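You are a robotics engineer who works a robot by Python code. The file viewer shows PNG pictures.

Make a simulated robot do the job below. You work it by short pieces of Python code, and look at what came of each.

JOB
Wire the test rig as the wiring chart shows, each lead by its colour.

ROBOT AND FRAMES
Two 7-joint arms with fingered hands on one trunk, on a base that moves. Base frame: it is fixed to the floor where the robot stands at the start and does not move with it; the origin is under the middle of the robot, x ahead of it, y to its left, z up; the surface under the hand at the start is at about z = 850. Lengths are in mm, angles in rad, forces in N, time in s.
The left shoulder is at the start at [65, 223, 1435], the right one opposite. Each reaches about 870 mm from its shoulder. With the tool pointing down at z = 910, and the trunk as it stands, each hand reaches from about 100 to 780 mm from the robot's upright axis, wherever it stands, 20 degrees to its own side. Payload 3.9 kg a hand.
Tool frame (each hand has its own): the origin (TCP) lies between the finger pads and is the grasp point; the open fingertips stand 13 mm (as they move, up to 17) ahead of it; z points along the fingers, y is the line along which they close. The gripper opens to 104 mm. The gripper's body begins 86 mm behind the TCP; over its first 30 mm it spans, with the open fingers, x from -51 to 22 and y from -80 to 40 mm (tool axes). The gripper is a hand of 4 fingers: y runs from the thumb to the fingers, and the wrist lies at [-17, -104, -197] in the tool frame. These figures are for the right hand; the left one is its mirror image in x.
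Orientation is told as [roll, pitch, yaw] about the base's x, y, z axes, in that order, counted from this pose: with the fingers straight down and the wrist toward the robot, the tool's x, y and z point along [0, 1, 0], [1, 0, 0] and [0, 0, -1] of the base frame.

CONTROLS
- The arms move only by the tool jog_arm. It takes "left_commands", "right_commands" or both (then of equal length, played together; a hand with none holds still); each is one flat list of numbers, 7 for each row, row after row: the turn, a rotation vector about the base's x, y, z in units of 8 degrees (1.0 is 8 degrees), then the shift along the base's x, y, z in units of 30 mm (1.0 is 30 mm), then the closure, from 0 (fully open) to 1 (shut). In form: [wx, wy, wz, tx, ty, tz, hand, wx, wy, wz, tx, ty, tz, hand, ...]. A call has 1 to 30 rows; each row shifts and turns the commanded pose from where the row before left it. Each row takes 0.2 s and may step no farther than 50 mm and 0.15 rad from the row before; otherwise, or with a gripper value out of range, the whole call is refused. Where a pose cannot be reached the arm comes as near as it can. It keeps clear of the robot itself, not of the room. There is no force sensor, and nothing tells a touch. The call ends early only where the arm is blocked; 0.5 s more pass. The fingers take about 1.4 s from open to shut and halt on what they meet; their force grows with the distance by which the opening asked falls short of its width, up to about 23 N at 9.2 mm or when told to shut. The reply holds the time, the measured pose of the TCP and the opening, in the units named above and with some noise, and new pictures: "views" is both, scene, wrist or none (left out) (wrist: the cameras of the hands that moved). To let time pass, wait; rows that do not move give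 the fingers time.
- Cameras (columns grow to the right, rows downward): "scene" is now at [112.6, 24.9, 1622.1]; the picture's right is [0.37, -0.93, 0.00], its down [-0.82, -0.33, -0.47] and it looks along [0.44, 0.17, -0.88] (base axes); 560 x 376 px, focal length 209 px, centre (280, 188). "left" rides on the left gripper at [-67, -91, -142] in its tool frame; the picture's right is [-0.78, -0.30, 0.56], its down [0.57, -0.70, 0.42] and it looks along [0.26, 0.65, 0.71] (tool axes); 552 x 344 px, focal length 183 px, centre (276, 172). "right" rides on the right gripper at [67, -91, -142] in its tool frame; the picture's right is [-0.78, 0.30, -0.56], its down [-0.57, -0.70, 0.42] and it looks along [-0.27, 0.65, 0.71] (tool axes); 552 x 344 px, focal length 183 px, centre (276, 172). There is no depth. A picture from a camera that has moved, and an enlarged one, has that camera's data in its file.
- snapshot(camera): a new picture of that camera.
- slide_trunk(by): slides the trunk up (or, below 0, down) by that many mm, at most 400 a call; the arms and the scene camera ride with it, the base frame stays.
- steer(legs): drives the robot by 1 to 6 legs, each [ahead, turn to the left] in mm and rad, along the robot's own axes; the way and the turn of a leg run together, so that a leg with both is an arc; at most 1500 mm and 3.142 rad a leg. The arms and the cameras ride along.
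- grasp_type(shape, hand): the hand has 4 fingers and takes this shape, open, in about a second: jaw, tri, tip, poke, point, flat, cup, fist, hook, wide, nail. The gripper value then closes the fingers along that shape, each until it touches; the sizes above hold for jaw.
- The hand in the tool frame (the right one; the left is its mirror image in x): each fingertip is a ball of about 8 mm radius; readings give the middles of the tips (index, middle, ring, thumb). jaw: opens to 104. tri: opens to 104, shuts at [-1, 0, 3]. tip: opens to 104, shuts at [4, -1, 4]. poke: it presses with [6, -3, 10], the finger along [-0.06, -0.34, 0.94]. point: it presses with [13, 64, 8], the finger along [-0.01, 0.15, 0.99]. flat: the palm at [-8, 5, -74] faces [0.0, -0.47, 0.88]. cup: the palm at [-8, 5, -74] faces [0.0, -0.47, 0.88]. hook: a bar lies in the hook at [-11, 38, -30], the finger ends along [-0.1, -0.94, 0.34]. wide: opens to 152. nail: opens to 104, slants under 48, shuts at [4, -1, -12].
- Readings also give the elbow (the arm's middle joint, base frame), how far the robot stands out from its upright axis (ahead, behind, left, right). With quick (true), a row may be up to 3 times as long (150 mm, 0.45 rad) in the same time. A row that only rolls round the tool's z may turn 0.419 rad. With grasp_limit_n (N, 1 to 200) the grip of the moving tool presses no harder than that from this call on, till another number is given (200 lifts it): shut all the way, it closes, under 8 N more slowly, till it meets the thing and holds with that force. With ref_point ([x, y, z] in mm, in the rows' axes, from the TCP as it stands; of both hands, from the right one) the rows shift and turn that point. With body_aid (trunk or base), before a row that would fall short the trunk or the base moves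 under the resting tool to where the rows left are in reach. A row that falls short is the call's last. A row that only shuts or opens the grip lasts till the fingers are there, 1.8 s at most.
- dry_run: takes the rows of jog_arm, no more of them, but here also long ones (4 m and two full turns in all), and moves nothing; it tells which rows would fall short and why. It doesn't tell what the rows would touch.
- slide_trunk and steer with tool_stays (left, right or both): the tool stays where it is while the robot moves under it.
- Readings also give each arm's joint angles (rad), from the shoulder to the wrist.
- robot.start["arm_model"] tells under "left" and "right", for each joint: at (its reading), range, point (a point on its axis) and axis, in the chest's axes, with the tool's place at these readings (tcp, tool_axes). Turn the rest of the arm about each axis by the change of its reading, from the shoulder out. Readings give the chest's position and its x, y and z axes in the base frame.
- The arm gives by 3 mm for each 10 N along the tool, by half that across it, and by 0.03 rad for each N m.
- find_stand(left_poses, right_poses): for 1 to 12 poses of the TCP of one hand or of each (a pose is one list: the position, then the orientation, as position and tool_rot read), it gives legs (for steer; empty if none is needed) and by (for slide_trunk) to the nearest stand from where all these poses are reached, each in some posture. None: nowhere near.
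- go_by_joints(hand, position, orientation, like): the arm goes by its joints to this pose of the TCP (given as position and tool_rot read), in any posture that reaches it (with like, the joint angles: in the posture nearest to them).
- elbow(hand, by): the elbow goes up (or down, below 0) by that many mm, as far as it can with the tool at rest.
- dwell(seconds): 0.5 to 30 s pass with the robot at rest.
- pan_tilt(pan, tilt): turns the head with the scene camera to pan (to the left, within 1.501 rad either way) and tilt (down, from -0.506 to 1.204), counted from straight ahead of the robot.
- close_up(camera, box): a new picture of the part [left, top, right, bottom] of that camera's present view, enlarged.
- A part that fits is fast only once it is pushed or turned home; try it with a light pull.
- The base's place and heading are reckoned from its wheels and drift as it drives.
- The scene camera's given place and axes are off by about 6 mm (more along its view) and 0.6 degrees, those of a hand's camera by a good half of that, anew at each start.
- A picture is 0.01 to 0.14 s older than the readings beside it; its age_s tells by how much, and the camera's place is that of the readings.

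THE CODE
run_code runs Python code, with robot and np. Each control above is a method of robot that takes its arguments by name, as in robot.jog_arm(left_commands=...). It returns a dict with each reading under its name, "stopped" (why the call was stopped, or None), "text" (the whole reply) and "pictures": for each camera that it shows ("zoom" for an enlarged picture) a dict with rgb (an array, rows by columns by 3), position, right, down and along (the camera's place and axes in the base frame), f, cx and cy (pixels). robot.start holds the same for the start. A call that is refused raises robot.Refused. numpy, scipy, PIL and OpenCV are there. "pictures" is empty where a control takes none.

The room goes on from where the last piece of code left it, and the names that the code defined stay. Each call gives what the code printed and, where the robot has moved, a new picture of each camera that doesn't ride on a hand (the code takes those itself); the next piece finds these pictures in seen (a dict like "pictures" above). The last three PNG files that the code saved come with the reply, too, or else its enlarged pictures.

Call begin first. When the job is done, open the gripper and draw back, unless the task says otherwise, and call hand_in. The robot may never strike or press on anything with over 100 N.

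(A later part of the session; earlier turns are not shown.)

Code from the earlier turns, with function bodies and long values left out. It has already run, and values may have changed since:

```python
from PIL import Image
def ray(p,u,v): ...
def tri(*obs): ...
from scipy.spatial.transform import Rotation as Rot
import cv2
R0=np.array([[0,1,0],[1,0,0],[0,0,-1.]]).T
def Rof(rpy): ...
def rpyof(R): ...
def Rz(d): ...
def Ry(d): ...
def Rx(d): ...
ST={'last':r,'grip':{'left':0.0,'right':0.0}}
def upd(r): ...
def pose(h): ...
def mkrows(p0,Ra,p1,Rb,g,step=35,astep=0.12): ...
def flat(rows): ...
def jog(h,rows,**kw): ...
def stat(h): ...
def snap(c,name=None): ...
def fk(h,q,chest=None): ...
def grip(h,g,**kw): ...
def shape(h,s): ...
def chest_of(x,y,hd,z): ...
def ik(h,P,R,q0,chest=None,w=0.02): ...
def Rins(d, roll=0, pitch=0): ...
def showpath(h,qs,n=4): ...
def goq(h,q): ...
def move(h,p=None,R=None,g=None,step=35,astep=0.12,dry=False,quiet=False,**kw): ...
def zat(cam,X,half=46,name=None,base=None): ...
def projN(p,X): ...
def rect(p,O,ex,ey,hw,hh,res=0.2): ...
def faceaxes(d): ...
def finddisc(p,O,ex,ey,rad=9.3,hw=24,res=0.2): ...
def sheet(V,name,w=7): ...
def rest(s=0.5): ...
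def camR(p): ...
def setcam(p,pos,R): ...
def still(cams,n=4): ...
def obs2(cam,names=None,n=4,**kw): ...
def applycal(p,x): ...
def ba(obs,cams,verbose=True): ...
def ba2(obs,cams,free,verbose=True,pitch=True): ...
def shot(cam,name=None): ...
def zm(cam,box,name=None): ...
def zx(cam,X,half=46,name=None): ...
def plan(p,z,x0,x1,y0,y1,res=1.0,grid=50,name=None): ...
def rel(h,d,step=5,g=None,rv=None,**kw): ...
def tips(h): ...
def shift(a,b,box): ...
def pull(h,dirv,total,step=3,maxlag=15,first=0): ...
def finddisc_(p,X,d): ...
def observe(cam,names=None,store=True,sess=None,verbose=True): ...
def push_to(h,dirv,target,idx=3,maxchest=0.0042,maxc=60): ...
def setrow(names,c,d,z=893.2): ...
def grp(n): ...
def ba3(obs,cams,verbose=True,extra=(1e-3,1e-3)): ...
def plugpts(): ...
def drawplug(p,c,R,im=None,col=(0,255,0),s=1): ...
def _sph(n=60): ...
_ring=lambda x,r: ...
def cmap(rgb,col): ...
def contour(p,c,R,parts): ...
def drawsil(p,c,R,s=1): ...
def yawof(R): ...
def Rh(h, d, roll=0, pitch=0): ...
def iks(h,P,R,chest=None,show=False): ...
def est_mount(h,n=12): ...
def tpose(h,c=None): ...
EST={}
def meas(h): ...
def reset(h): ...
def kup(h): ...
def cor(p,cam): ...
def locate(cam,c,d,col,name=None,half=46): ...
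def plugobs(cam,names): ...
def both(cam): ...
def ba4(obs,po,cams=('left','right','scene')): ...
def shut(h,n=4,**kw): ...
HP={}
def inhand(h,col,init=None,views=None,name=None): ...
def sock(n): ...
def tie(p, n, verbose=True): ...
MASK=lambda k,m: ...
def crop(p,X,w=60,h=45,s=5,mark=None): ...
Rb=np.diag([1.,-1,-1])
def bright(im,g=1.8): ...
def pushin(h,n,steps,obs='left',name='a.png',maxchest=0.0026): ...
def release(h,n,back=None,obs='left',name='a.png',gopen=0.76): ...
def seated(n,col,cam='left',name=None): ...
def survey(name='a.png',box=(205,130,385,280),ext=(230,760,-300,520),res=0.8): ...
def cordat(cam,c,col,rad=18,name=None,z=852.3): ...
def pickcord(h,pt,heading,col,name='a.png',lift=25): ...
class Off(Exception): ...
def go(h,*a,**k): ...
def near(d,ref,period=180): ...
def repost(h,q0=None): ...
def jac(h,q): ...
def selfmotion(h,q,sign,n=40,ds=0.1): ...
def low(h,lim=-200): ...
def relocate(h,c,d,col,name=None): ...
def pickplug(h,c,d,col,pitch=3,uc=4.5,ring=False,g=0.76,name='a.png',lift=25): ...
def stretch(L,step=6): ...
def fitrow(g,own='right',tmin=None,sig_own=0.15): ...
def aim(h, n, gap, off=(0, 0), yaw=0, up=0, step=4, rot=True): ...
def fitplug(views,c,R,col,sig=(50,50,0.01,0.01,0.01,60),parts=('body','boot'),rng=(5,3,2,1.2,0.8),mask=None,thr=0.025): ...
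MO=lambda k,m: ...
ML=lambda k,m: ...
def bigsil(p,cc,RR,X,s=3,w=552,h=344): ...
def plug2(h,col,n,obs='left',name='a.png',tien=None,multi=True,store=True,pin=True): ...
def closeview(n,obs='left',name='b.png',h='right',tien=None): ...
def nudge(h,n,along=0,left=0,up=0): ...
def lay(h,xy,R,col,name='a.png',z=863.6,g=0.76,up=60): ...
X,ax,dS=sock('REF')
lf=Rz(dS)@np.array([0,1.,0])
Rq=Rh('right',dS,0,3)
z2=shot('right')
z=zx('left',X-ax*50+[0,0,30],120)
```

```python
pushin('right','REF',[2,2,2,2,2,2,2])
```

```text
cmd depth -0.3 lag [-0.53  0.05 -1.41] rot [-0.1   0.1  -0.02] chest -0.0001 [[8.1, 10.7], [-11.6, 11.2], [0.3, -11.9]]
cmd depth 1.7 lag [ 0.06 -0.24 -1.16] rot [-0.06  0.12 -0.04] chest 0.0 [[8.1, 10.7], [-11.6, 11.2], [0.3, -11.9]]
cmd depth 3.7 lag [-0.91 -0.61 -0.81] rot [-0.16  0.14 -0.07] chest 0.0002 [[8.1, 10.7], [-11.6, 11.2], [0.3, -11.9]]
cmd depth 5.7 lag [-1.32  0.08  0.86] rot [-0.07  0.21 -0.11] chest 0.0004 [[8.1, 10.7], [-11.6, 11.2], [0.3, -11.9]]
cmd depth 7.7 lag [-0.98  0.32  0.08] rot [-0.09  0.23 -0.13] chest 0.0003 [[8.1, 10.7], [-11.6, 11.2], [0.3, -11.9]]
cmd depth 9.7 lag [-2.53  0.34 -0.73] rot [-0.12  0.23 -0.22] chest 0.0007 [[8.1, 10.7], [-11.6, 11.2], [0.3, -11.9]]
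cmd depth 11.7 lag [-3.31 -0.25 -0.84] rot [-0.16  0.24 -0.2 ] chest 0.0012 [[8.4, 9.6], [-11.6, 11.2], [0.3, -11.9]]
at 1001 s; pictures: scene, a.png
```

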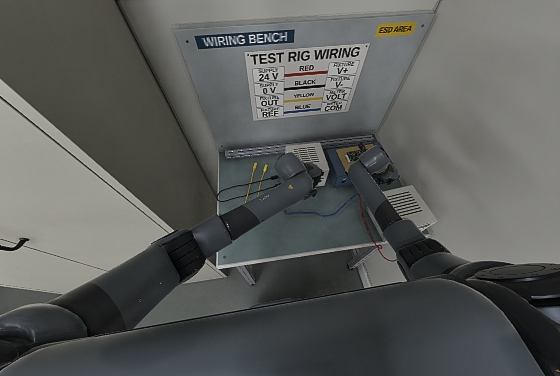

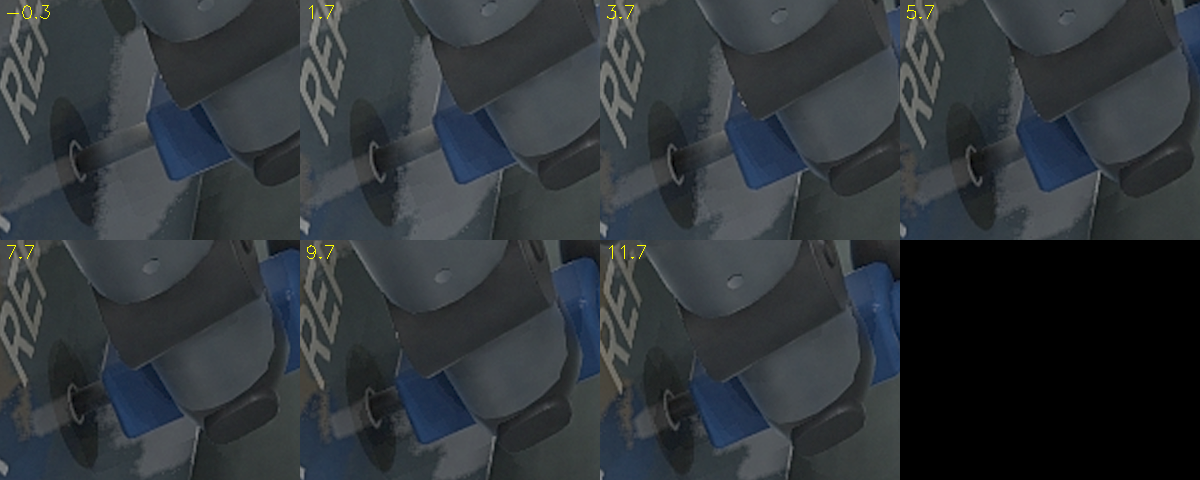

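```python
pushin('right','REF',[2,2,1.5,1.2])
```

```text
cmd depth 13.7 lag [-4.8  -0.87 -0.79] rot [ 0.19  0.3  -0.39] chest 0.0017 [[7.5, 8.5], [-11.1, 9.9], [0.3, -11.9]]
cmd depth 15.7 lag [-6.08 -1.94  0.26] rot [ 0.21  0.31 -0.36] chest 0.0016 [[7.5, 8.5], [-11.1, 9.9], [0.2, -10.8]]
cmd depth 17.2 lag [-7.8  -1.12 -0.18] rot [ 0.25  0.4  -0.42] chest 0.0019 [[7.5, 8.5], [-11.1, 9.9], [-1.0, -13.2]]
cmd depth 18.4 lag [-4.98 -0.99 -0.14] rot [ 0.21  0.29 -0.4 ] chest 0.0012 [[7.5, 8.5], [-11.1, 9.9], [-0.1, -12.8]]
at 1006 s; pictures: scene, a.png
```

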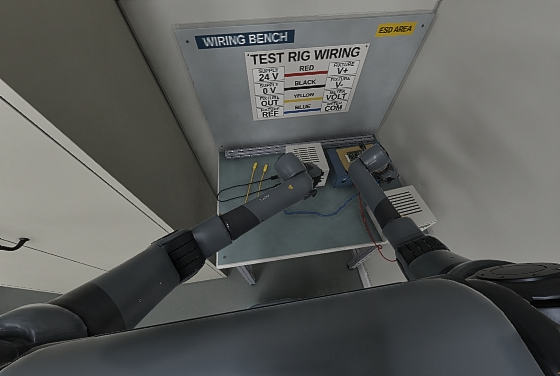

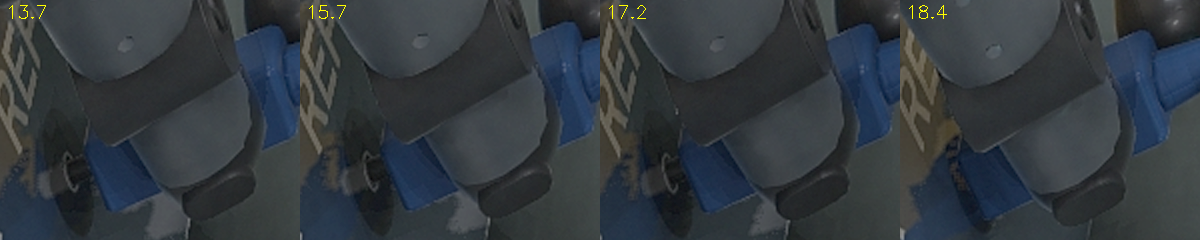

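```python
pushin('right','REF',[1.2,1.2],name='b.png')
release('right','REF',back=6.5)
_=seated('REF','blue',name='c.png')
```

```text
cmd depth 19.6 lag [-6.14 -1.   -0.39] rot [ 0.21  0.29 -0.4 ] chest 0.0017 [[7.5, 8.5], [-11.1, 9.9], [-0.1, -12.8]]
cmd depth 20.8 lag [-6.89 -0.36  0.15] rot [ 0.19  0.34 -0.46] chest 0.002 [[7.5, 8.5], [-11.1, 9.9], [-0.1, -12.8]]
unloaded chest 0.0005 [-1.38 -0.37  0.17]
pull chest 0.0002 [ 0.27 -0.25  0.24]
grip 0.76 w 26.7 [[8.7, 20.5, 4.2], [-11.0, 19.8, 3.5], [-29.8, -6.5, -55.3], [0.0, -21.4, 3.1]]
REF blue tie AUX shoulder-socket [ 0.88 -0.06 -0.24] rpy [52.62 -0.39 -0.77] (58, 52)
at 1017 s; pictures: scene, b.png, a.png, c.png
```

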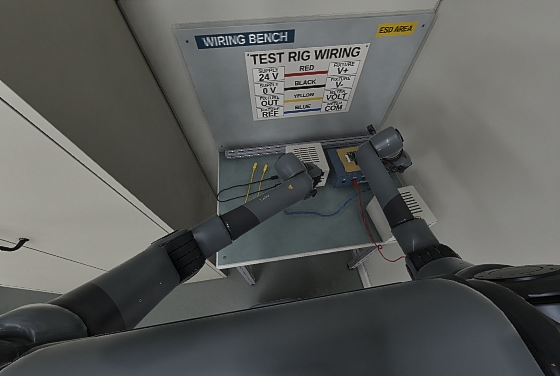

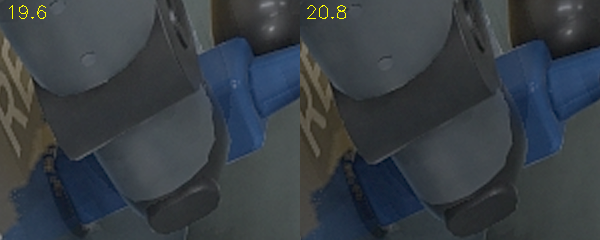

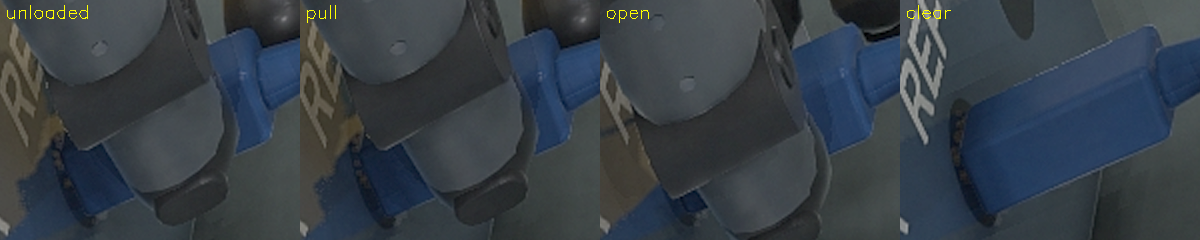

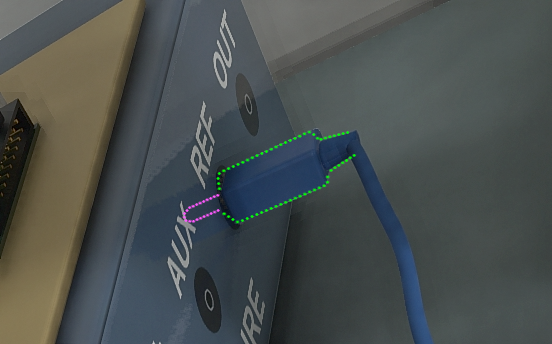

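```python
go('left',[490,200,1000],step=20,wait=False)
go('left',[400,440,1050],Rz(-25)@R0,step=30); low('left')
go('right',[480,-190,1060],Rh('right',20),step=25); low('right')
zs=survey()
z=zx('scene',[480,210,856],22); Image.fromarray(bright(np.asarray(z['rgb']),1.4)).save('b.png')
```

```text
left t 1023.5 pos [401.1, 439.8, 1052.3] rpy [ -0.17   0.11 -24.87] w 14.5 elbow [-2.8, 613.5, 1151.1] q [-0.091, 0.56, -0.424, 2.3, 0.41, -1.281, 0.138] out [608.0, 235.0, 441.0, 546.0] chest z 1405.0
at 1026 s; pictures: scene, a.png, b.png
```

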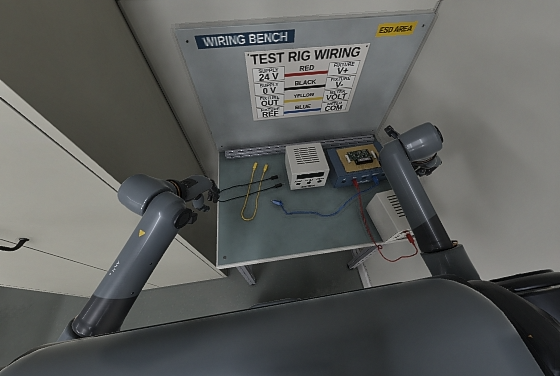

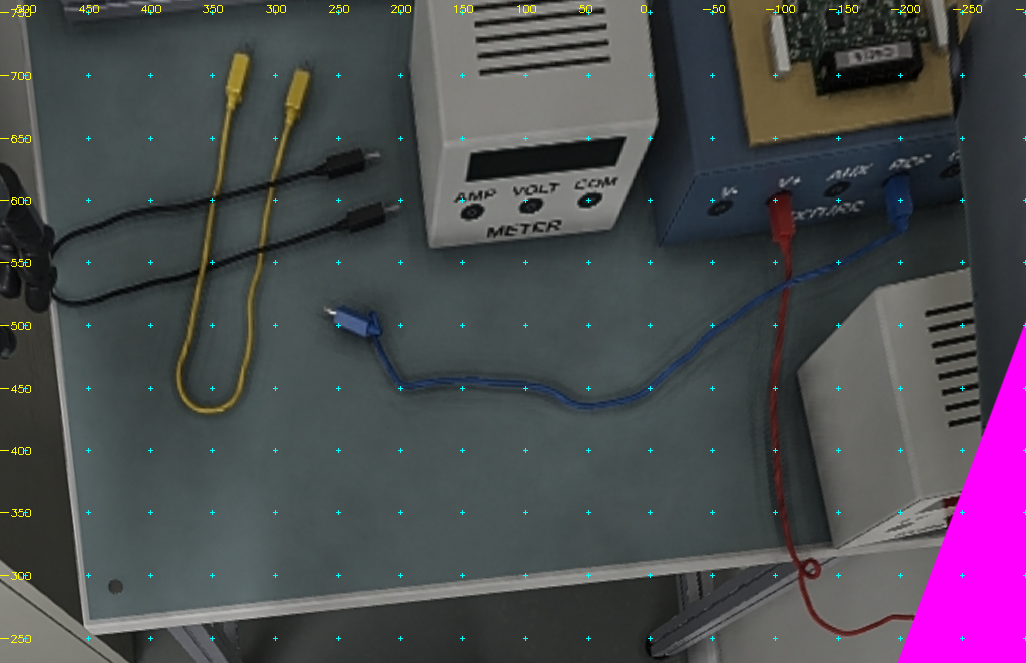

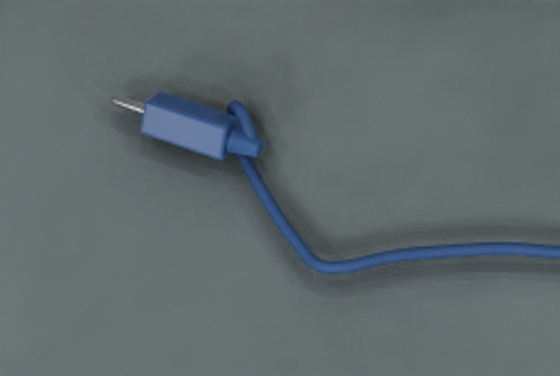

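```python
go('right',[470,100,1040],Rh('right',55),step=30,wait=False)
go('right',[495,236,935],Rh('right',70),step=20); low('right'); stat('right')
z=zx('right',[502,238,858],46); zs=zx('left',[502,238,858],46)
res=[fitplug([z],[500,238,858.5],Rz(70)@Ry(5)@Rx(ro),'blue',sig=(50,50,1,30,6,60),rng=(6,5,3,2,1.2,0.8)) for ro in (-30,0,30)]
for cc,RR,q in res: print(cc,Rot.from_matrix(RR).as_euler('xyz',degrees=True),q)
cc,RR,q=max(res,key=lambda t:t[2][1])
Image.fromarray(bright(np.hstack([drawsil(z,cc,RR),drawsil(zs,cc,RR)]),1.4)).save('a.png')
```

```text
right t 1030.9 pos [496.8, 236.8, 934.7] rpy [  0.34   0.11 -19.71] w 27.1 elbow [159.2, 1.9, 1129.3] q [0.232, 0.218, -0.843, 1.569, -0.316, -1.412, 1.4] out [576.0, 235.0, 441.0, 334.0] chest z 1404.0
[501.74 235.42 859.53] [-49.11   5.3   64.01] (59, 52)
[501.84 235.08 858.83] [ 2.32 10.08 62.26] (57, 51)
[502.68 234.2  856.54] [37.3   9.72 61.99] (60, 52)
at 1031 s; pictures: scene, a.png
```

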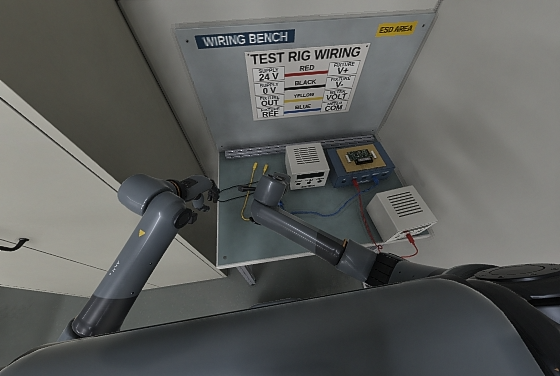

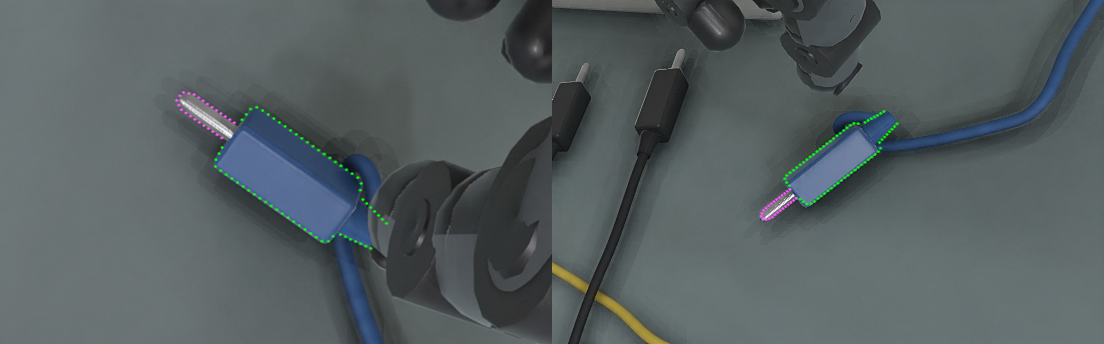

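```python
c=np.array([502,235,856.]); d=63; fw=Rz(d)@np.array([1.,0,0]); Rg=Rh('right',d,0,-3)
grip('right',0.74)
T=c+fw*1.5; go('right',[T[0],T[1],878],Rg,step=10); go('right',[T[0],T[1],867],step=4)
go('right',[T[0],T[1],864],step=2,update=False); print(meas('right')[0]-EST['right'][0])
z1=zx('right',c,60); shut('right',5); z2=zx('right',c,60)
go('right',[T[0]-10,T[1],900],step=5); print(ST['last']['right_fingertips'])
z3=zx('left',[490,225,885],46); z4=zx('right',[490,230,893],80)
sheet([bright(np.asarray(z['rgb']),1.4) for z in (z1,z2,z3,z4)],'a.png',2)
```

```text
grip 0.74 w 28.1 [[8.7, 20.5, 4.2], [-11.5, 21.5, 3.1], [-30.5, -7.5, -54.5], [0.1, -21.7, 2.6]]
[-0.64 -0.69 -0.33]
  shut 1037.1 11.9 [[7.3, 14.1, 3.6], [-11.9, 9.2, 5.3], [-0.3, -20.3, 3.2]]
  shut 1038.2 8.7 [[8.0, 9.9, 2.5], [-11.1, 8.2, 3.2], [1.1, -14.9, 3.7]]
  shut 1039.0 4.9 [[8.3, 8.8, 4.3], [-10.9, 5.2, 4.5], [0.6, -13.1, 2.6]]
  shut 1039.7 4.4 [[8.3, 8.8, 4.3], [-10.9, 5.2, 4.5], [0.6, -13.1, 2.6]]
[[6.5, 9.2, 4.1], [-10.9, 5.2, 4.5], [-30.2, -5.0, -63.1], [0.2, -13.4, 2.0]]
at 1042 s; pictures: scene, a.png
```

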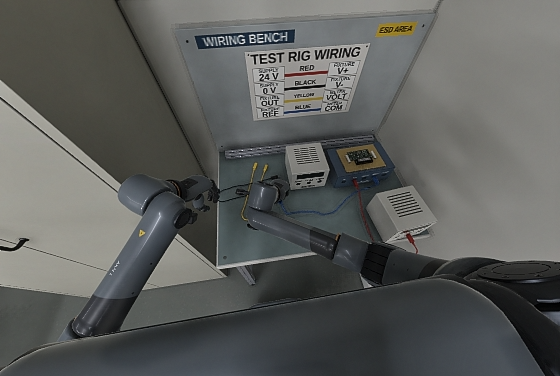

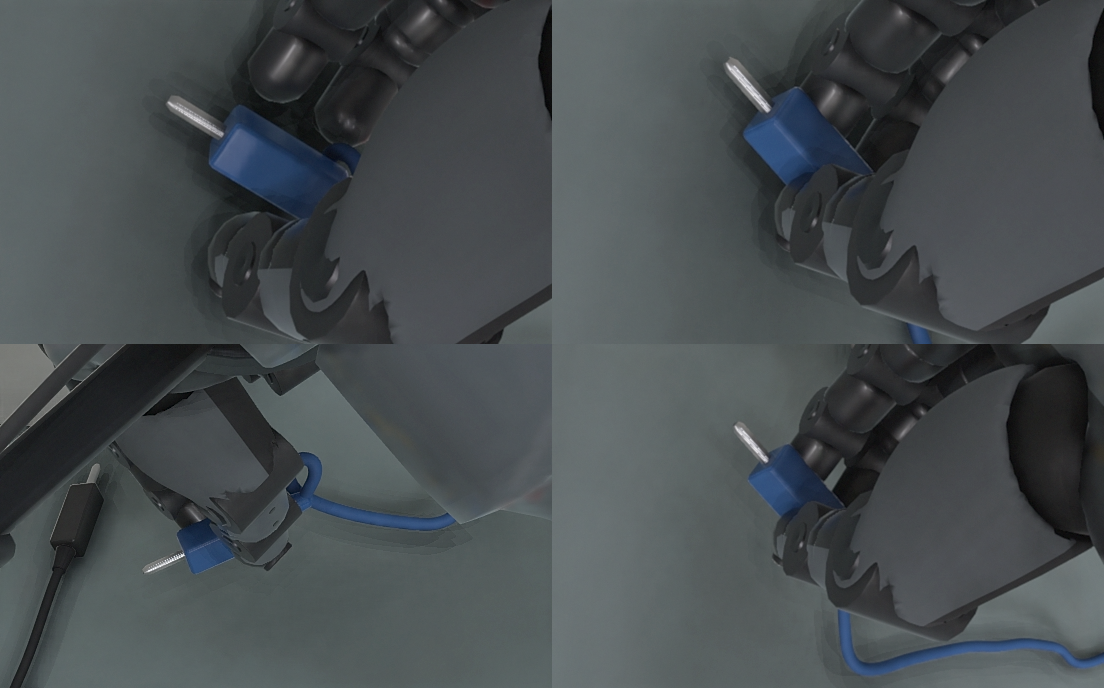

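```python
go('left',[330,520,980],Rz(-55)@R0,step=25); low('left')
ims=[]
for P,hd in [([470,250,915],55),([462,272,915],50)]:
    go('right',P,Rh('right',hd,0,-3),step=5,astep=0.04)
    z=zx('left',np.array(P)+[-10,-25,-15],46); ims.append(bright(np.asarray(z['rgb']),1.4))
    z=zx('right',np.array(P)+[0,-120,-35],200); ims.append(bright(np.asarray(z['rgb']),1.4))
sheet(ims,'a.png',2); stat('right')
```

```text
left t 1045.9 pos [331.7, 520.9, 978.2] rpy [  0.11  -0.06 -54.95] w 14.5 elbow [-67.8, 595.6, 1155.3] q [-0.314, 0.497, -0.073, 2.19, 0.939, -1.335, -0.819] out [566.0, 235.0, 427.0, 331.0] chest z 1404.5
right t 1050.0 pos [462.0, 271.7, 914.5] rpy [ -3.09  -0.34 -39.99] w 4.4 elbow [171.7, 55.2, 1135.4] q [0.323, 0.047, -0.949, 1.344, -0.335, -1.679, 1.777] out [538.0, 235.0, 428.0, 290.0] chest z 1404.5
at 1050 s; pictures: scene, a.png
```

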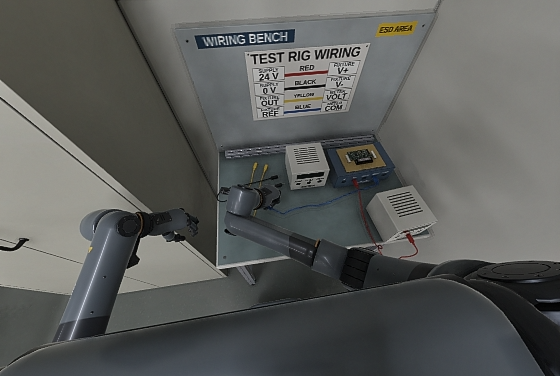

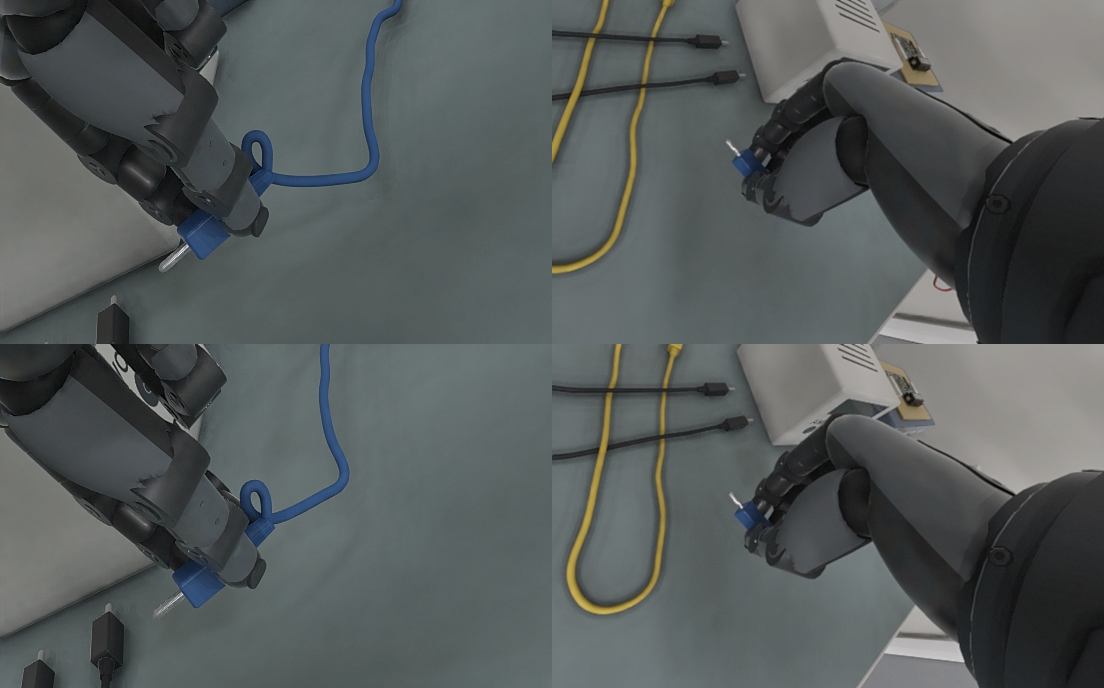

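```python
ims=[]
iks('right',[455,290,915],Rh('right',25,0,-3),show=True)
for P,hd in [([462,272,915],25),([460,284,915],25)]:
    go('right',P,Rh('right',hd,0,-3),step=4,astep=0.04)
    z=zx('left',np.array(P)+[-20,-25,-15],60); ims.append(bright(np.asarray(z['rgb']),1.4))
    z=zx('scene',[500,40,880],80); ims.append(cv2.resize(bright(np.asarray(z['rgb']),1.4),(552,344)))
sheet(ims,'a.png',2); stat('right')
```

```text
right [455 290 915] (array([ 0.46, -0.12, -0.9 ,  1.09, -0.21, -1.87,  2.16]), 'mg 0.14', 'elbow', array([ 193.,  111., 1155.]))
right t 1054.7 pos [460.5, 285.7, 913.3] rpy [ -2.69   0.23 -65.26] w 4.3 elbow [215.4, 91.1, 1159.2] q [0.531, -0.016, -1.026, 1.155, -0.009, -1.888, 2.255] out [548.0, 235.0, 427.0, 287.0] chest z 1404.1
at 1055 s; pictures: scene, a.png
```

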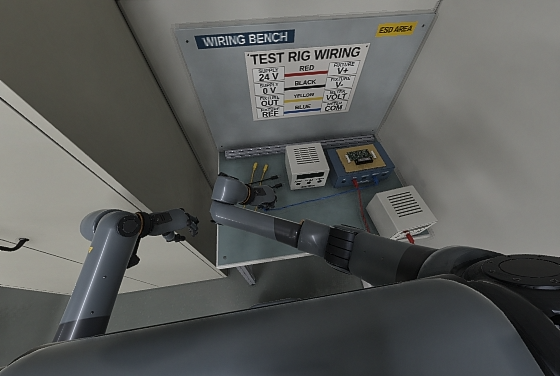

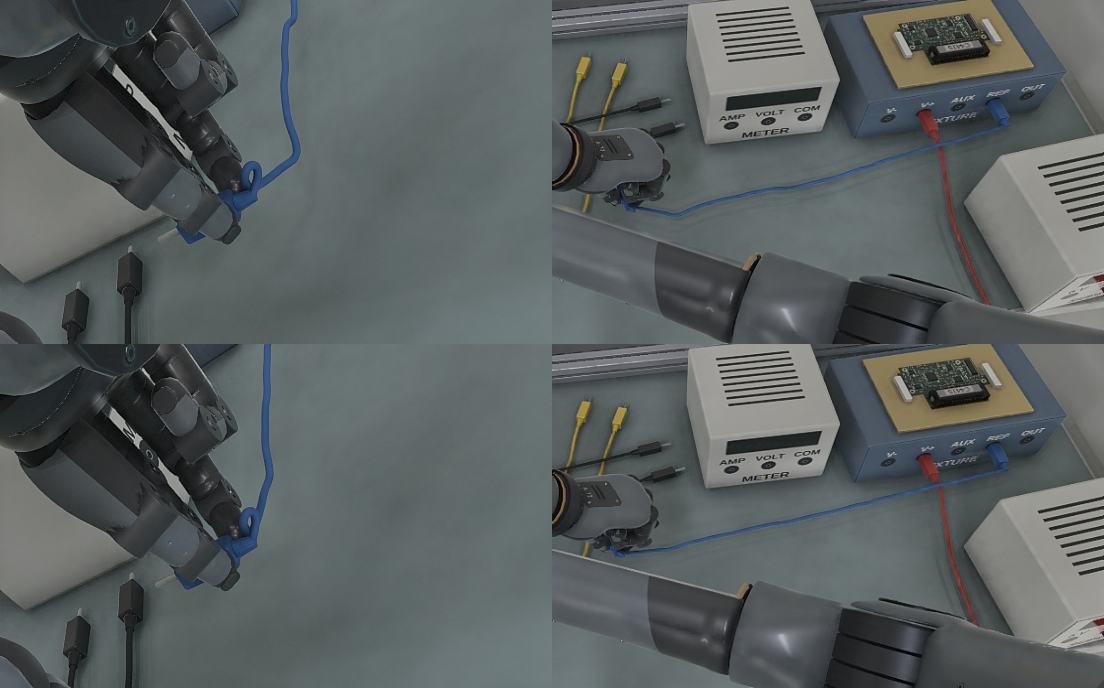

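```python
X,ax,dS=sock('COM'); lf=Rz(dS)@np.array([0,1.,0])
go('right',[450,230,915],Rh('right',25,0,-3),step=8,wait=False)
go('right',[420,120,915],Rh('right',18,0,0),step=10); low('right')
go('left',[440,420,1000],Rz(-45)@R0,step=25,wait=False)
go('left',[500,350,940],Rz(-45)@R0,step=20); low('left')
o1,V1=observe('right',['AMP','VOLT','COM']); o2,V2=observe('left',['AMP','VOLT','COM'])
sheet(V1+V2,'b.png',3)
fitrow('M')
P_=EST['right'][0]; zo=zx('right',P_+[8,0,-7],46); zl=zx('left',P_+[0,0,-7],46)
Image.fromarray(bright(np.hstack([zo['rgb'],zl['rgb']]),1.4)).save('a.png'); print(ST['last']['right_fingertips'])
```

```text
right AMP [566.32 146.66 891.72] d [ 0.06 -0.61 -0.28] r 9.02 sc 0.92 rms 0.03 True
   right VOLT [571.06 101.87 891.77] d [ 0.07 -0.65 -0.23] r 8.99 sc 0.92 rms 0.03 True
   right COM [575.78  57.13 891.84] d [ 0.07 -0.64 -0.16] r 8.98 sc 0.92 rms 0.03 True
   left AMP [566.31 146.82 891.39] d [ 0.05 -0.45 -0.61] r 9.04 sc 0.92 rms 0.08 True
   left VOLT [571.03 102.12 891.45] d [ 0.04 -0.4  -0.55] r 9.04 sc 0.92 rms 0.09 True
   left COM [575.75  57.46 891.45] d [ 0.03 -0.31 -0.55] r 9.04 sc 0.91 rms 0.08 True
row M [570.95 102.   891.93   6.08] change [-0.04 -0.52 -0.07  0.05] other cam offset [ 0.02 -0.27  0.4 ] cost 0.3
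[[6.5, 9.2, 4.1], [-10.5, 5.9, 3.7], [-30.2, -5.0, -63.1], [0.2, -13.4, 2.0]]
at 1064 s; pictures: scene, b.png, a.png
```

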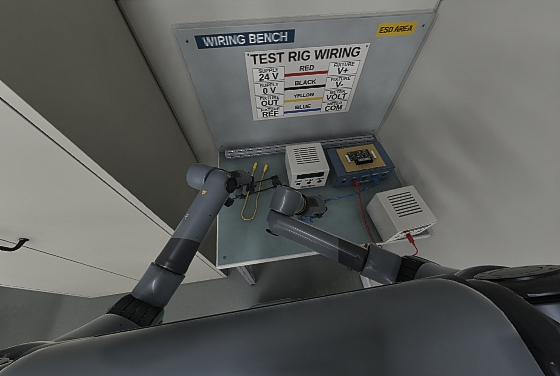

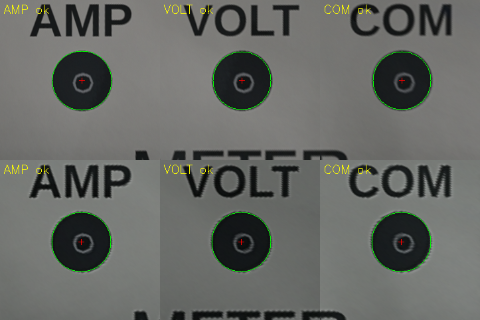

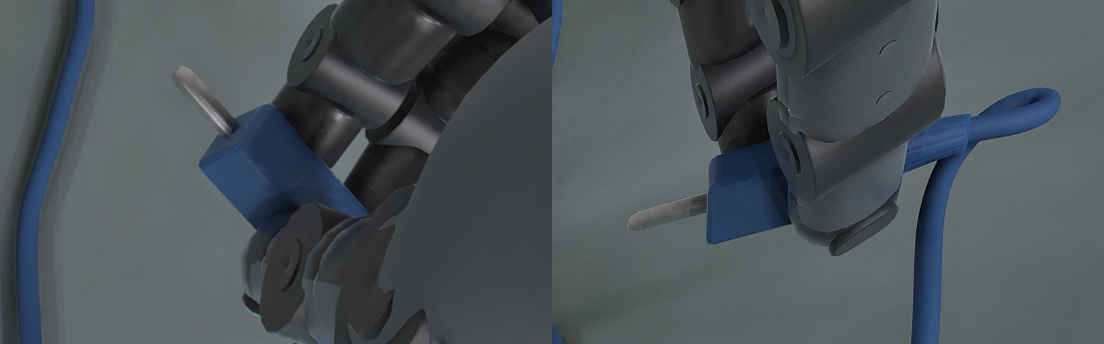

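```python
Pt_,Rt_=EST['right'][:2]; res=[]
for cx in (0,4):
  for ro in (-15,0,15):
    for ya,pi in ((-12,0),(-12,-10),(-6,-10)):
        cw=Pt_+Rt_@np.array([cx,-2.5,6.0]); Rw=Rt_@Rb@Rz(ya)@Ry(pi)@Rx(ro)
        cc,RR,q=fitplug([zo,zl],cw,Rw,'blue',sig=(5,4,4,8,8,8),parts=('body','pin','boot'),rng=(4,3,2.0,1.5,1,0.7),mask=[MO,ML]); res.append((q[1],cc,RR,q))
res.sort(key=lambda t:-t[0])
for _,cc,RR,q in res[:5]: print(q,Rt_.T@(cc-Pt_),Rot.from_matrix((Rt_@Rb).T@RR).as_euler('xyz',degrees=True))
_,cc,RR,q=res[0]; HP['right']=(Rt_.T@(cc-Pt_),Rt_.T@RR)
Image.fromarray(bright(np.hstack([drawsil(zo,cc,RR),drawsil(zl,cc,RR)]),1.4)).save('a.png')
z1=shot('left'); z2=shot('right'); Image.fromarray(bright(np.hstack([z1['rgb'],z2['rgb']]),1.4)).save('b.png')
```

```text
(91, 84) [ 4.69 -1.32  4.36] [  2.26  -8.22 -10.5 ]
(90, 83) [ 4.66 -1.3   4.39] [  2.16  -8.25 -10.46]
(88, 82) [ 4.88 -2.1   3.75] [ -9.28  -7.19 -11.8 ]
(90, 81) [ 4.65 -1.24  4.34] [ 12.3   -8.34 -10.21]
(89, 80) [ 4.92 -2.19  3.66] [ -9.52  -6.92 -12.17]
at 1064 s; pictures: a.png, b.png
```

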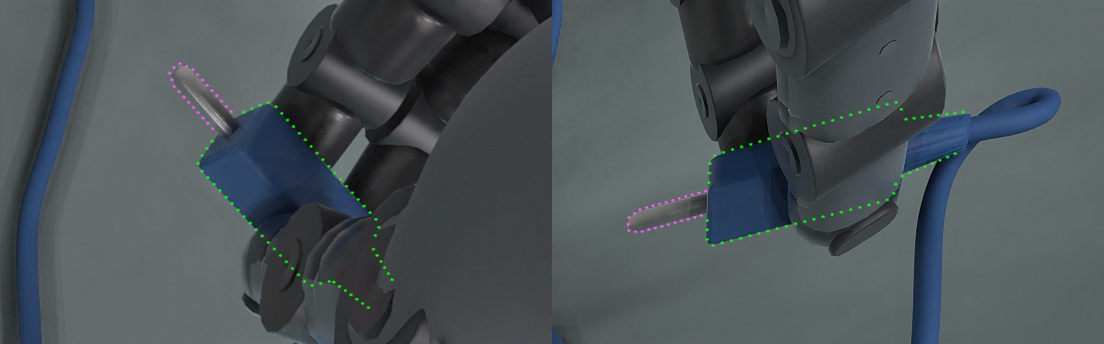

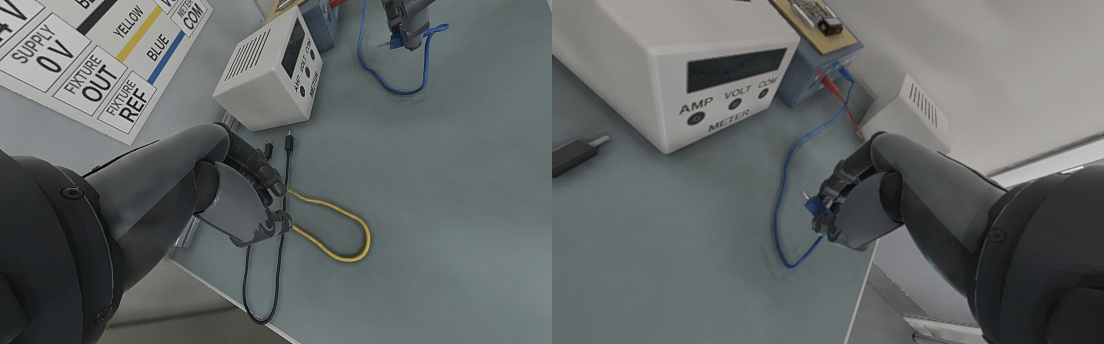

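```python
go('left',[400,470,1000],Rz(-45)@R0,step=25); low('left')
go('right',[450,255,905],Rh('right',30,0,-3),step=8,wait=False)
go('right',[500,240,900],Rh('right',30,0,-3),step=8,wait=False)
go('right',[495,180,895],Rh('right',28,0,-4),step=8)
lay('right',(495,172),Rh('right',28,0,-4),'blue','b.png',z=864.5,up=70)
z=zx('right',[498,172,858],46); zs=zx('left',[498,172,858],46); z3=zx('scene',[470,80,856],70)
Image.fromarray(bright(np.vstack([np.hstack([z['rgb'],zs['rgb']]),np.hstack([cv2.resize(np.asarray(z3['rgb']),(552,344)),shot('left')['rgb']])]),1.4)).save('a.png')
```

```text
grip 0.76 w 25.3 [[9.3, 20.1, 3.9], [-10.7, 20.3, 4.1], [-30.4, -7.1, -54.3], [-0.8, -22.2, 3.2]]
at 1082 s; pictures: scene, b.png, a.png
```

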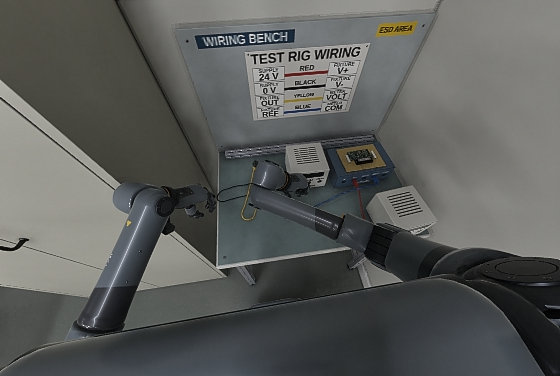

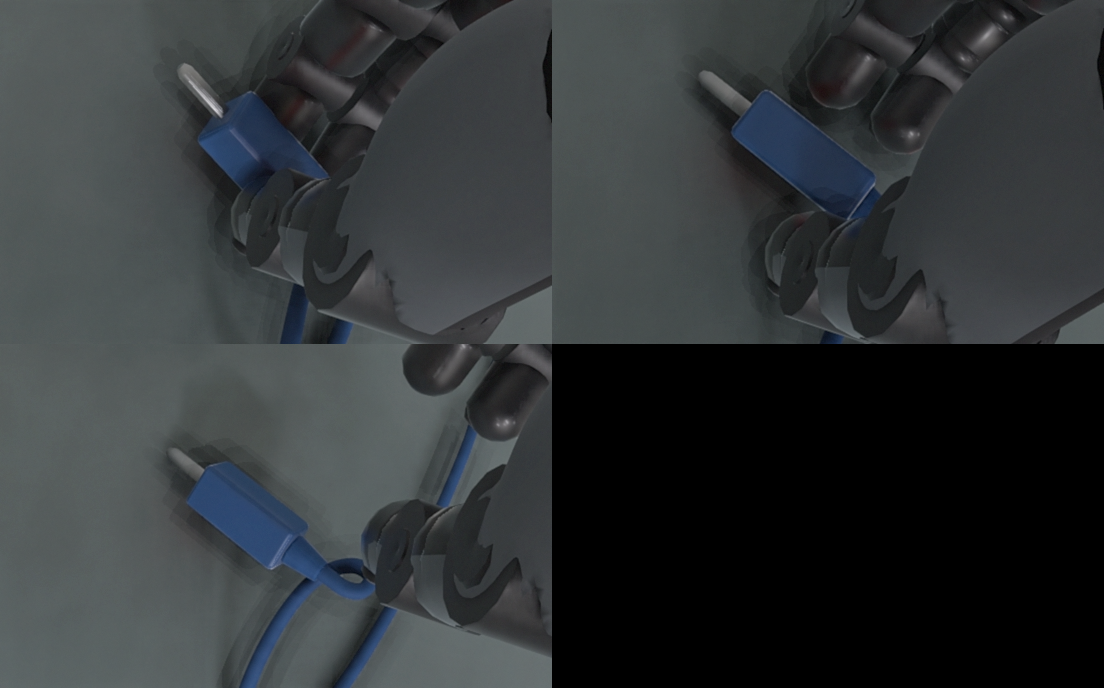

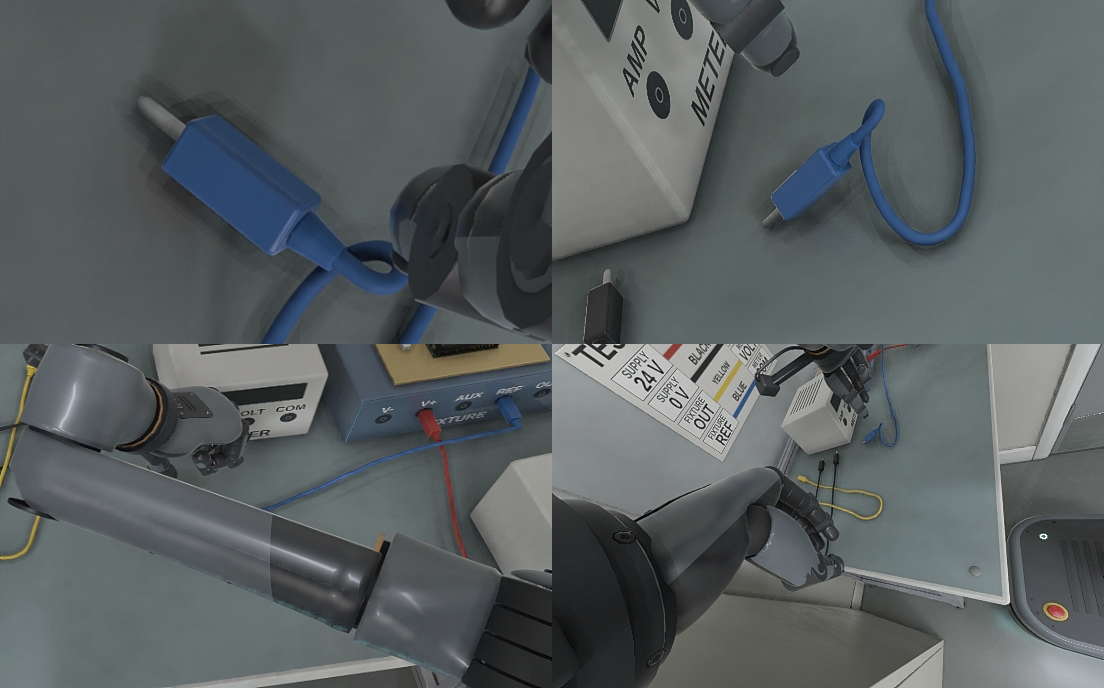

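```python
res=[]
for ro in (-35,-10,15,40):
    for pi in (8,18):
        cc,RR,q=fitplug([z,zs],[501,172,861],Rz(20)@Ry(pi)@Rx(ro),'blue',sig=(50,50,5,30,10,60),parts=('body','pin','boot'),rng=(6,5,3,2,1.2,0.8)); res.append((q[1],cc,RR,q))
res.sort(key=lambda t:-t[0])
for _,cc,RR,q in res[:5]: print(q,cc,Rot.from_matrix(RR).as_euler('xyz',degrees=True))
_,cc,RR,q=res[0]
Image.fromarray(bright(np.hstack([drawsil(z,cc,RR),drawsil(zs,cc,RR)]),1.4)).save('a.png')
```

```text
(159, 133) [500.35 182.39 863.57] [37.79 28.64  7.45]
(159, 132) [500.35 182.39 863.58] [37.81 28.63  7.47]
(157, 102) [500.54 182.36 863.49] [15.31 28.45  7.39]
(157, 100) [500.53 182.4  863.53] [15.26 28.5   7.28]
(131, 94) [500.43 182.32 863.43] [-47.8   22.94  18.74]
at 1082 s; pictures: a.png
```

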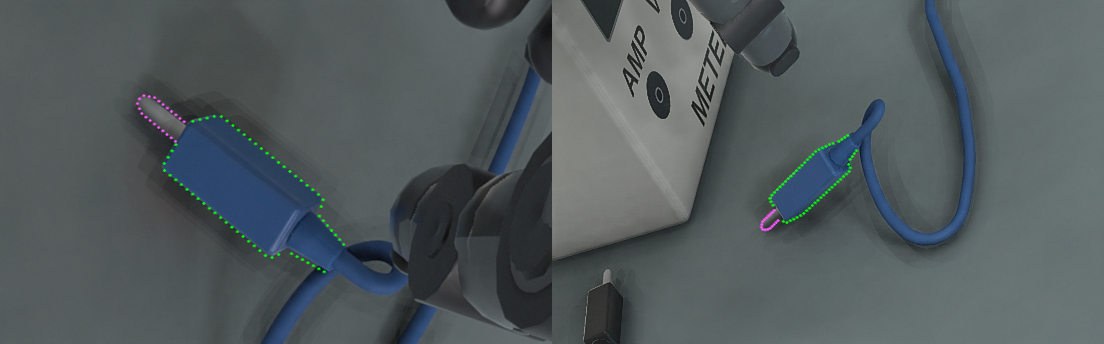

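```python
c=np.array([500.4,182.4,863.6]); d=11; fw=Rz(d)@np.array([1.,0,0]); Rg=Rh('right',d,0,-10)
T=c-fw*1.5+[0,0,3.5]
q=iks('right',T,Rg,show=True)
assert q is not None
grip('right',0.75)
go('right',T+[0,0,45],Rg,step=8); go('right',T+[0,0,12],step=6); go('right',T,step=3,update=False); print(meas('right')[0]-EST['right'][0])
z1=zx('right',c,60); z1b=zx('left',c,60); shut('right',5); z2=zx('right',c,60)
go('right',T+[-15,0,35],step=5); print(ST['last']['right_fingertips'])
z3=zx('left',T+[-25,0,20],60)
sheet([bright(np.asarray(z['rgb']),1.4) for z in (z1,z1b,z2,z3)],'a.png',2)
```

```text
right [499. 182. 867.] (array([ 0.52, -0.15, -0.51,  0.77, -0.31, -1.74,  2.08]), 'mg 0.25', 'elbow', array([ 214.,  117., 1168.]))
grip 0.75 w 25.7 [[9.3, 20.1, 3.9], [-10.7, 21.5, 4.7], [-30.3, -7.0, -53.7], [-0.1, -21.3, 3.0]]
[-1.08 -0.76 -0.06]
  shut 1089.4 11.2 [[8.1, 12.7, 3.7], [-10.6, 9.7, 2.9], [0.2, -13.6, 1.5]]
  shut 1090.5 4.1 [[6.9, 6.8, 2.0], [-10.5, 2.7, 2.0], [0.2, -3.3, 0.8]]
  shut 1091.3 4.0 [[7.5, 6.1, 3.5], [-10.4, 3.2, 1.8], [0.2, -3.3, 0.8]]
  shut 1092.0 4.0 [[7.5, 6.1, 3.5], [-10.4, 3.2, 1.8], [0.2, -3.3, 0.8]]
[[7.5, 6.1, 3.5], [-10.4, 3.2, 1.8], [-29.9, -5.5, -65.0], [0.2, -3.3, 0.8]]
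at 1095 s; pictures: scene, a.png
```

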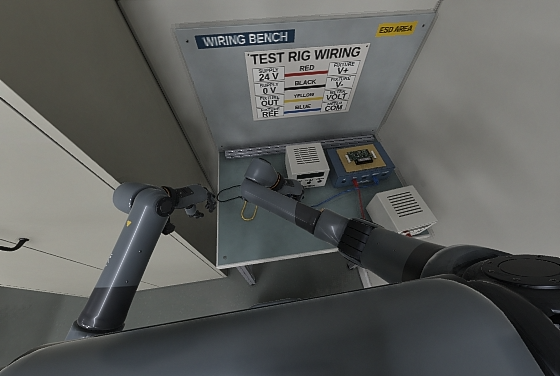

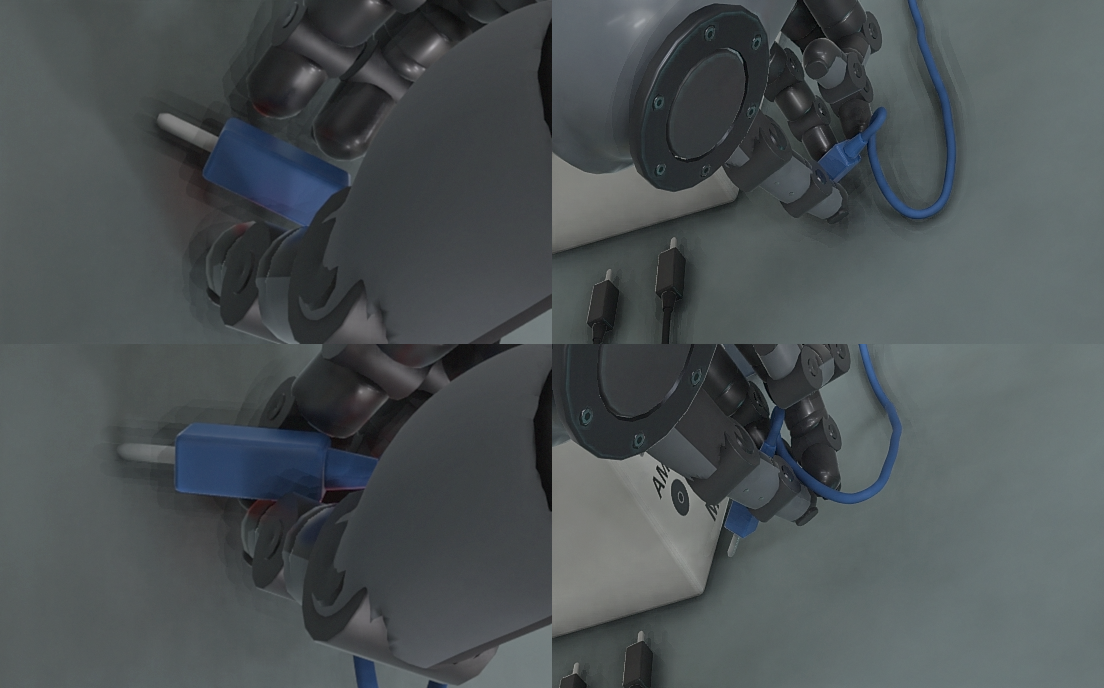

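```python
go('right',[410,130,895],Rh('right',25,0,-10),step=6,wait=False)
go('right',[385,150,890],Rh('right',50,0,-5),step=6,astep=0.05)
lay('right',(385,155),Rh('right',55,0,0),'blue','b.png',z=864,g=0.66,up=70)
z=zx('right',[390,160,858],60); zs=zx('left',[390,160,858],46); z3=zx('scene',[450,80,856],70)
Image.fromarray(bright(np.vstack([np.hstack([z['rgb'],zs['rgb']]),np.hstack([cv2.resize(np.asarray(z3['rgb']),(552,344)),shot('left')['rgb']])]),1.4)).save('a.png')
```

```text
grip 0.66 w 35.2 [[9.3, 25.9, 3.6], [-10.8, 24.7, 4.4], [-30.3, -6.6, -53.5], [-0.4, -27.6, 2.8]]
at 1109 s; pictures: scene, b.png, a.png
```

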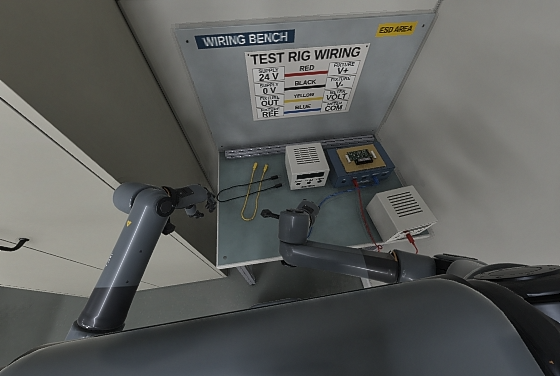

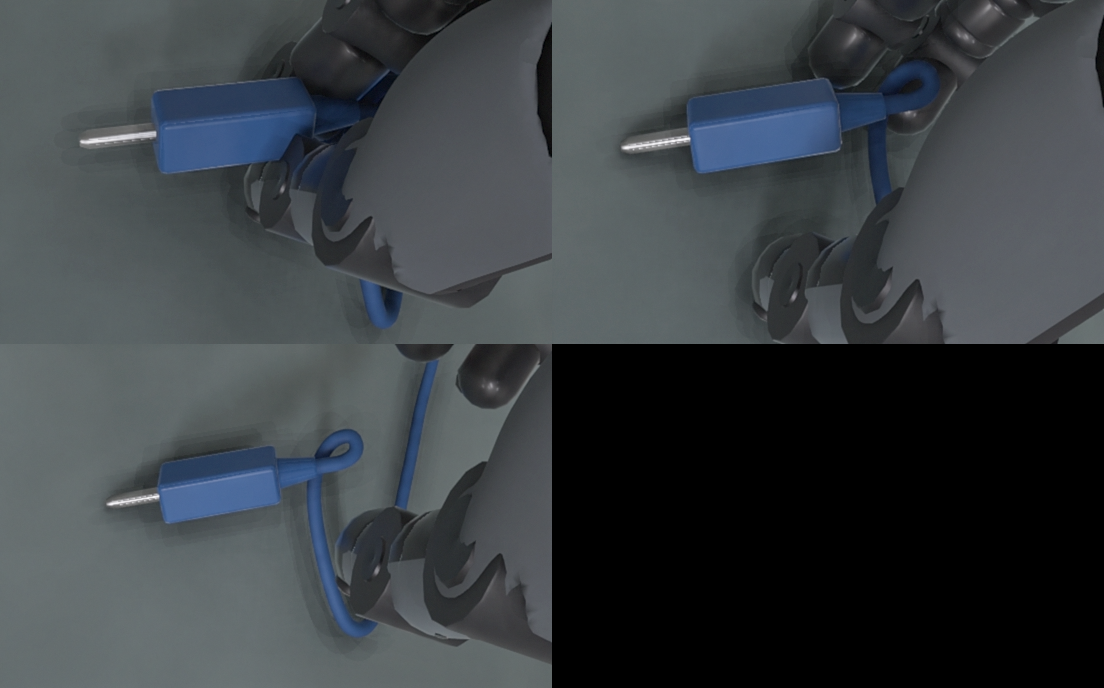

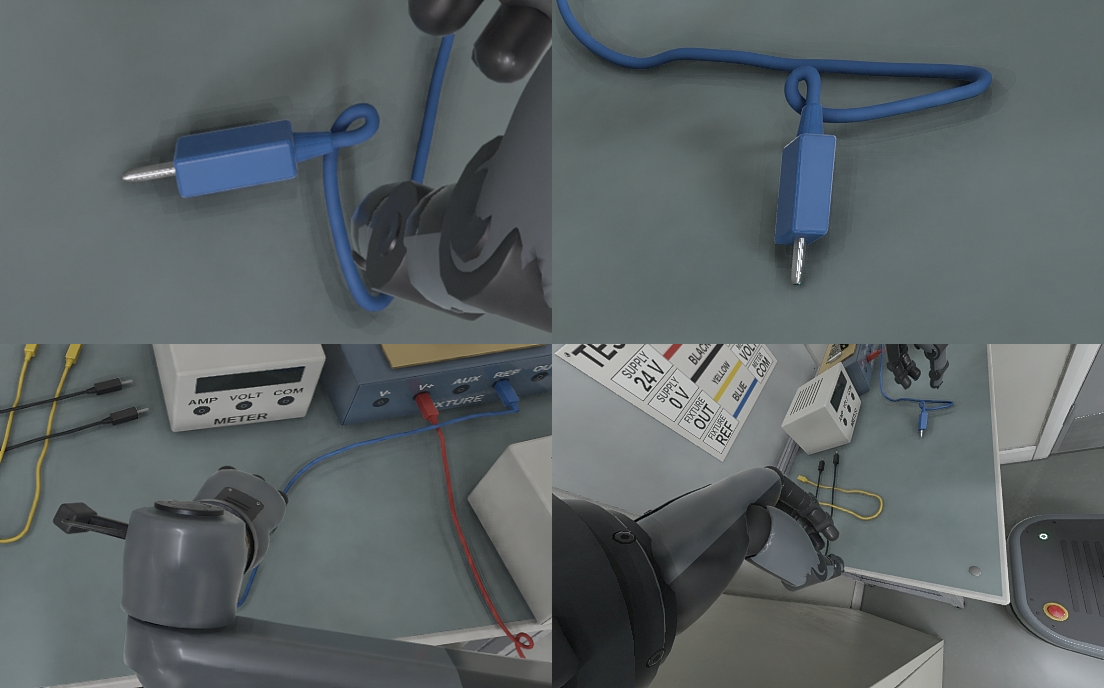

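```python
def locate2(c,d,col,name='a.png',cams=('right','left'),pis=(5,20),ros=(-35,-10,15,40),half=46):
    V=[zx(k,c,half) for k in cams]; res=[]
    for ro in ros:
        for pi in pis:
            cc,RR,q=fitplug(V,c,Rz(d)@Ry(pi)@Rx(ro),col,sig=(50,50,5,30,10,60),parts=('body','pin','boot'),rng=(6,5,3,2,1.2,0.8)); res.append((q[1],cc,RR,q))
    res.sort(key=lambda t:-t[0])
    for _,cc,RR,q in res[:4]: print(q,cc,Rot.from_matrix(RR).as_euler('xyz',degrees=True))
    _,cc,RR,q=res[0]
    Image.fromarray(bright(np.hstack([drawsil(v,cc,RR) for v in V]),1.4)).save(name); return cc,RR
p1=ray(z,232,157); p2=ray(zs,256,185)
A=np.c_[p1[1],-p2[1]]; t=np.linalg.lstsq(A,p2[0]-p1[0],rcond=None)[0]; c0=p1[0]+p1[1]*t[0]; print(c0,p2[0]+p2[1]*t[1])
cc,RR=locate2(c0,90,'blue')
```

```text
[392.88 176.66 869.01] [391.2  176.27 868.82]
(173, 133) [393.57 173.24 864.09] [-37.04  21.44  91.03]
(166, 132) [393.63 173.2  863.65] [14.91 16.71 92.08]
(174, 130) [393.59 173.18 864.02] [-37.13  21.3   91.03]
(166, 130) [393.63 173.18 863.65] [14.6  16.58 92.13]
at 1109 s; pictures: a.png
```

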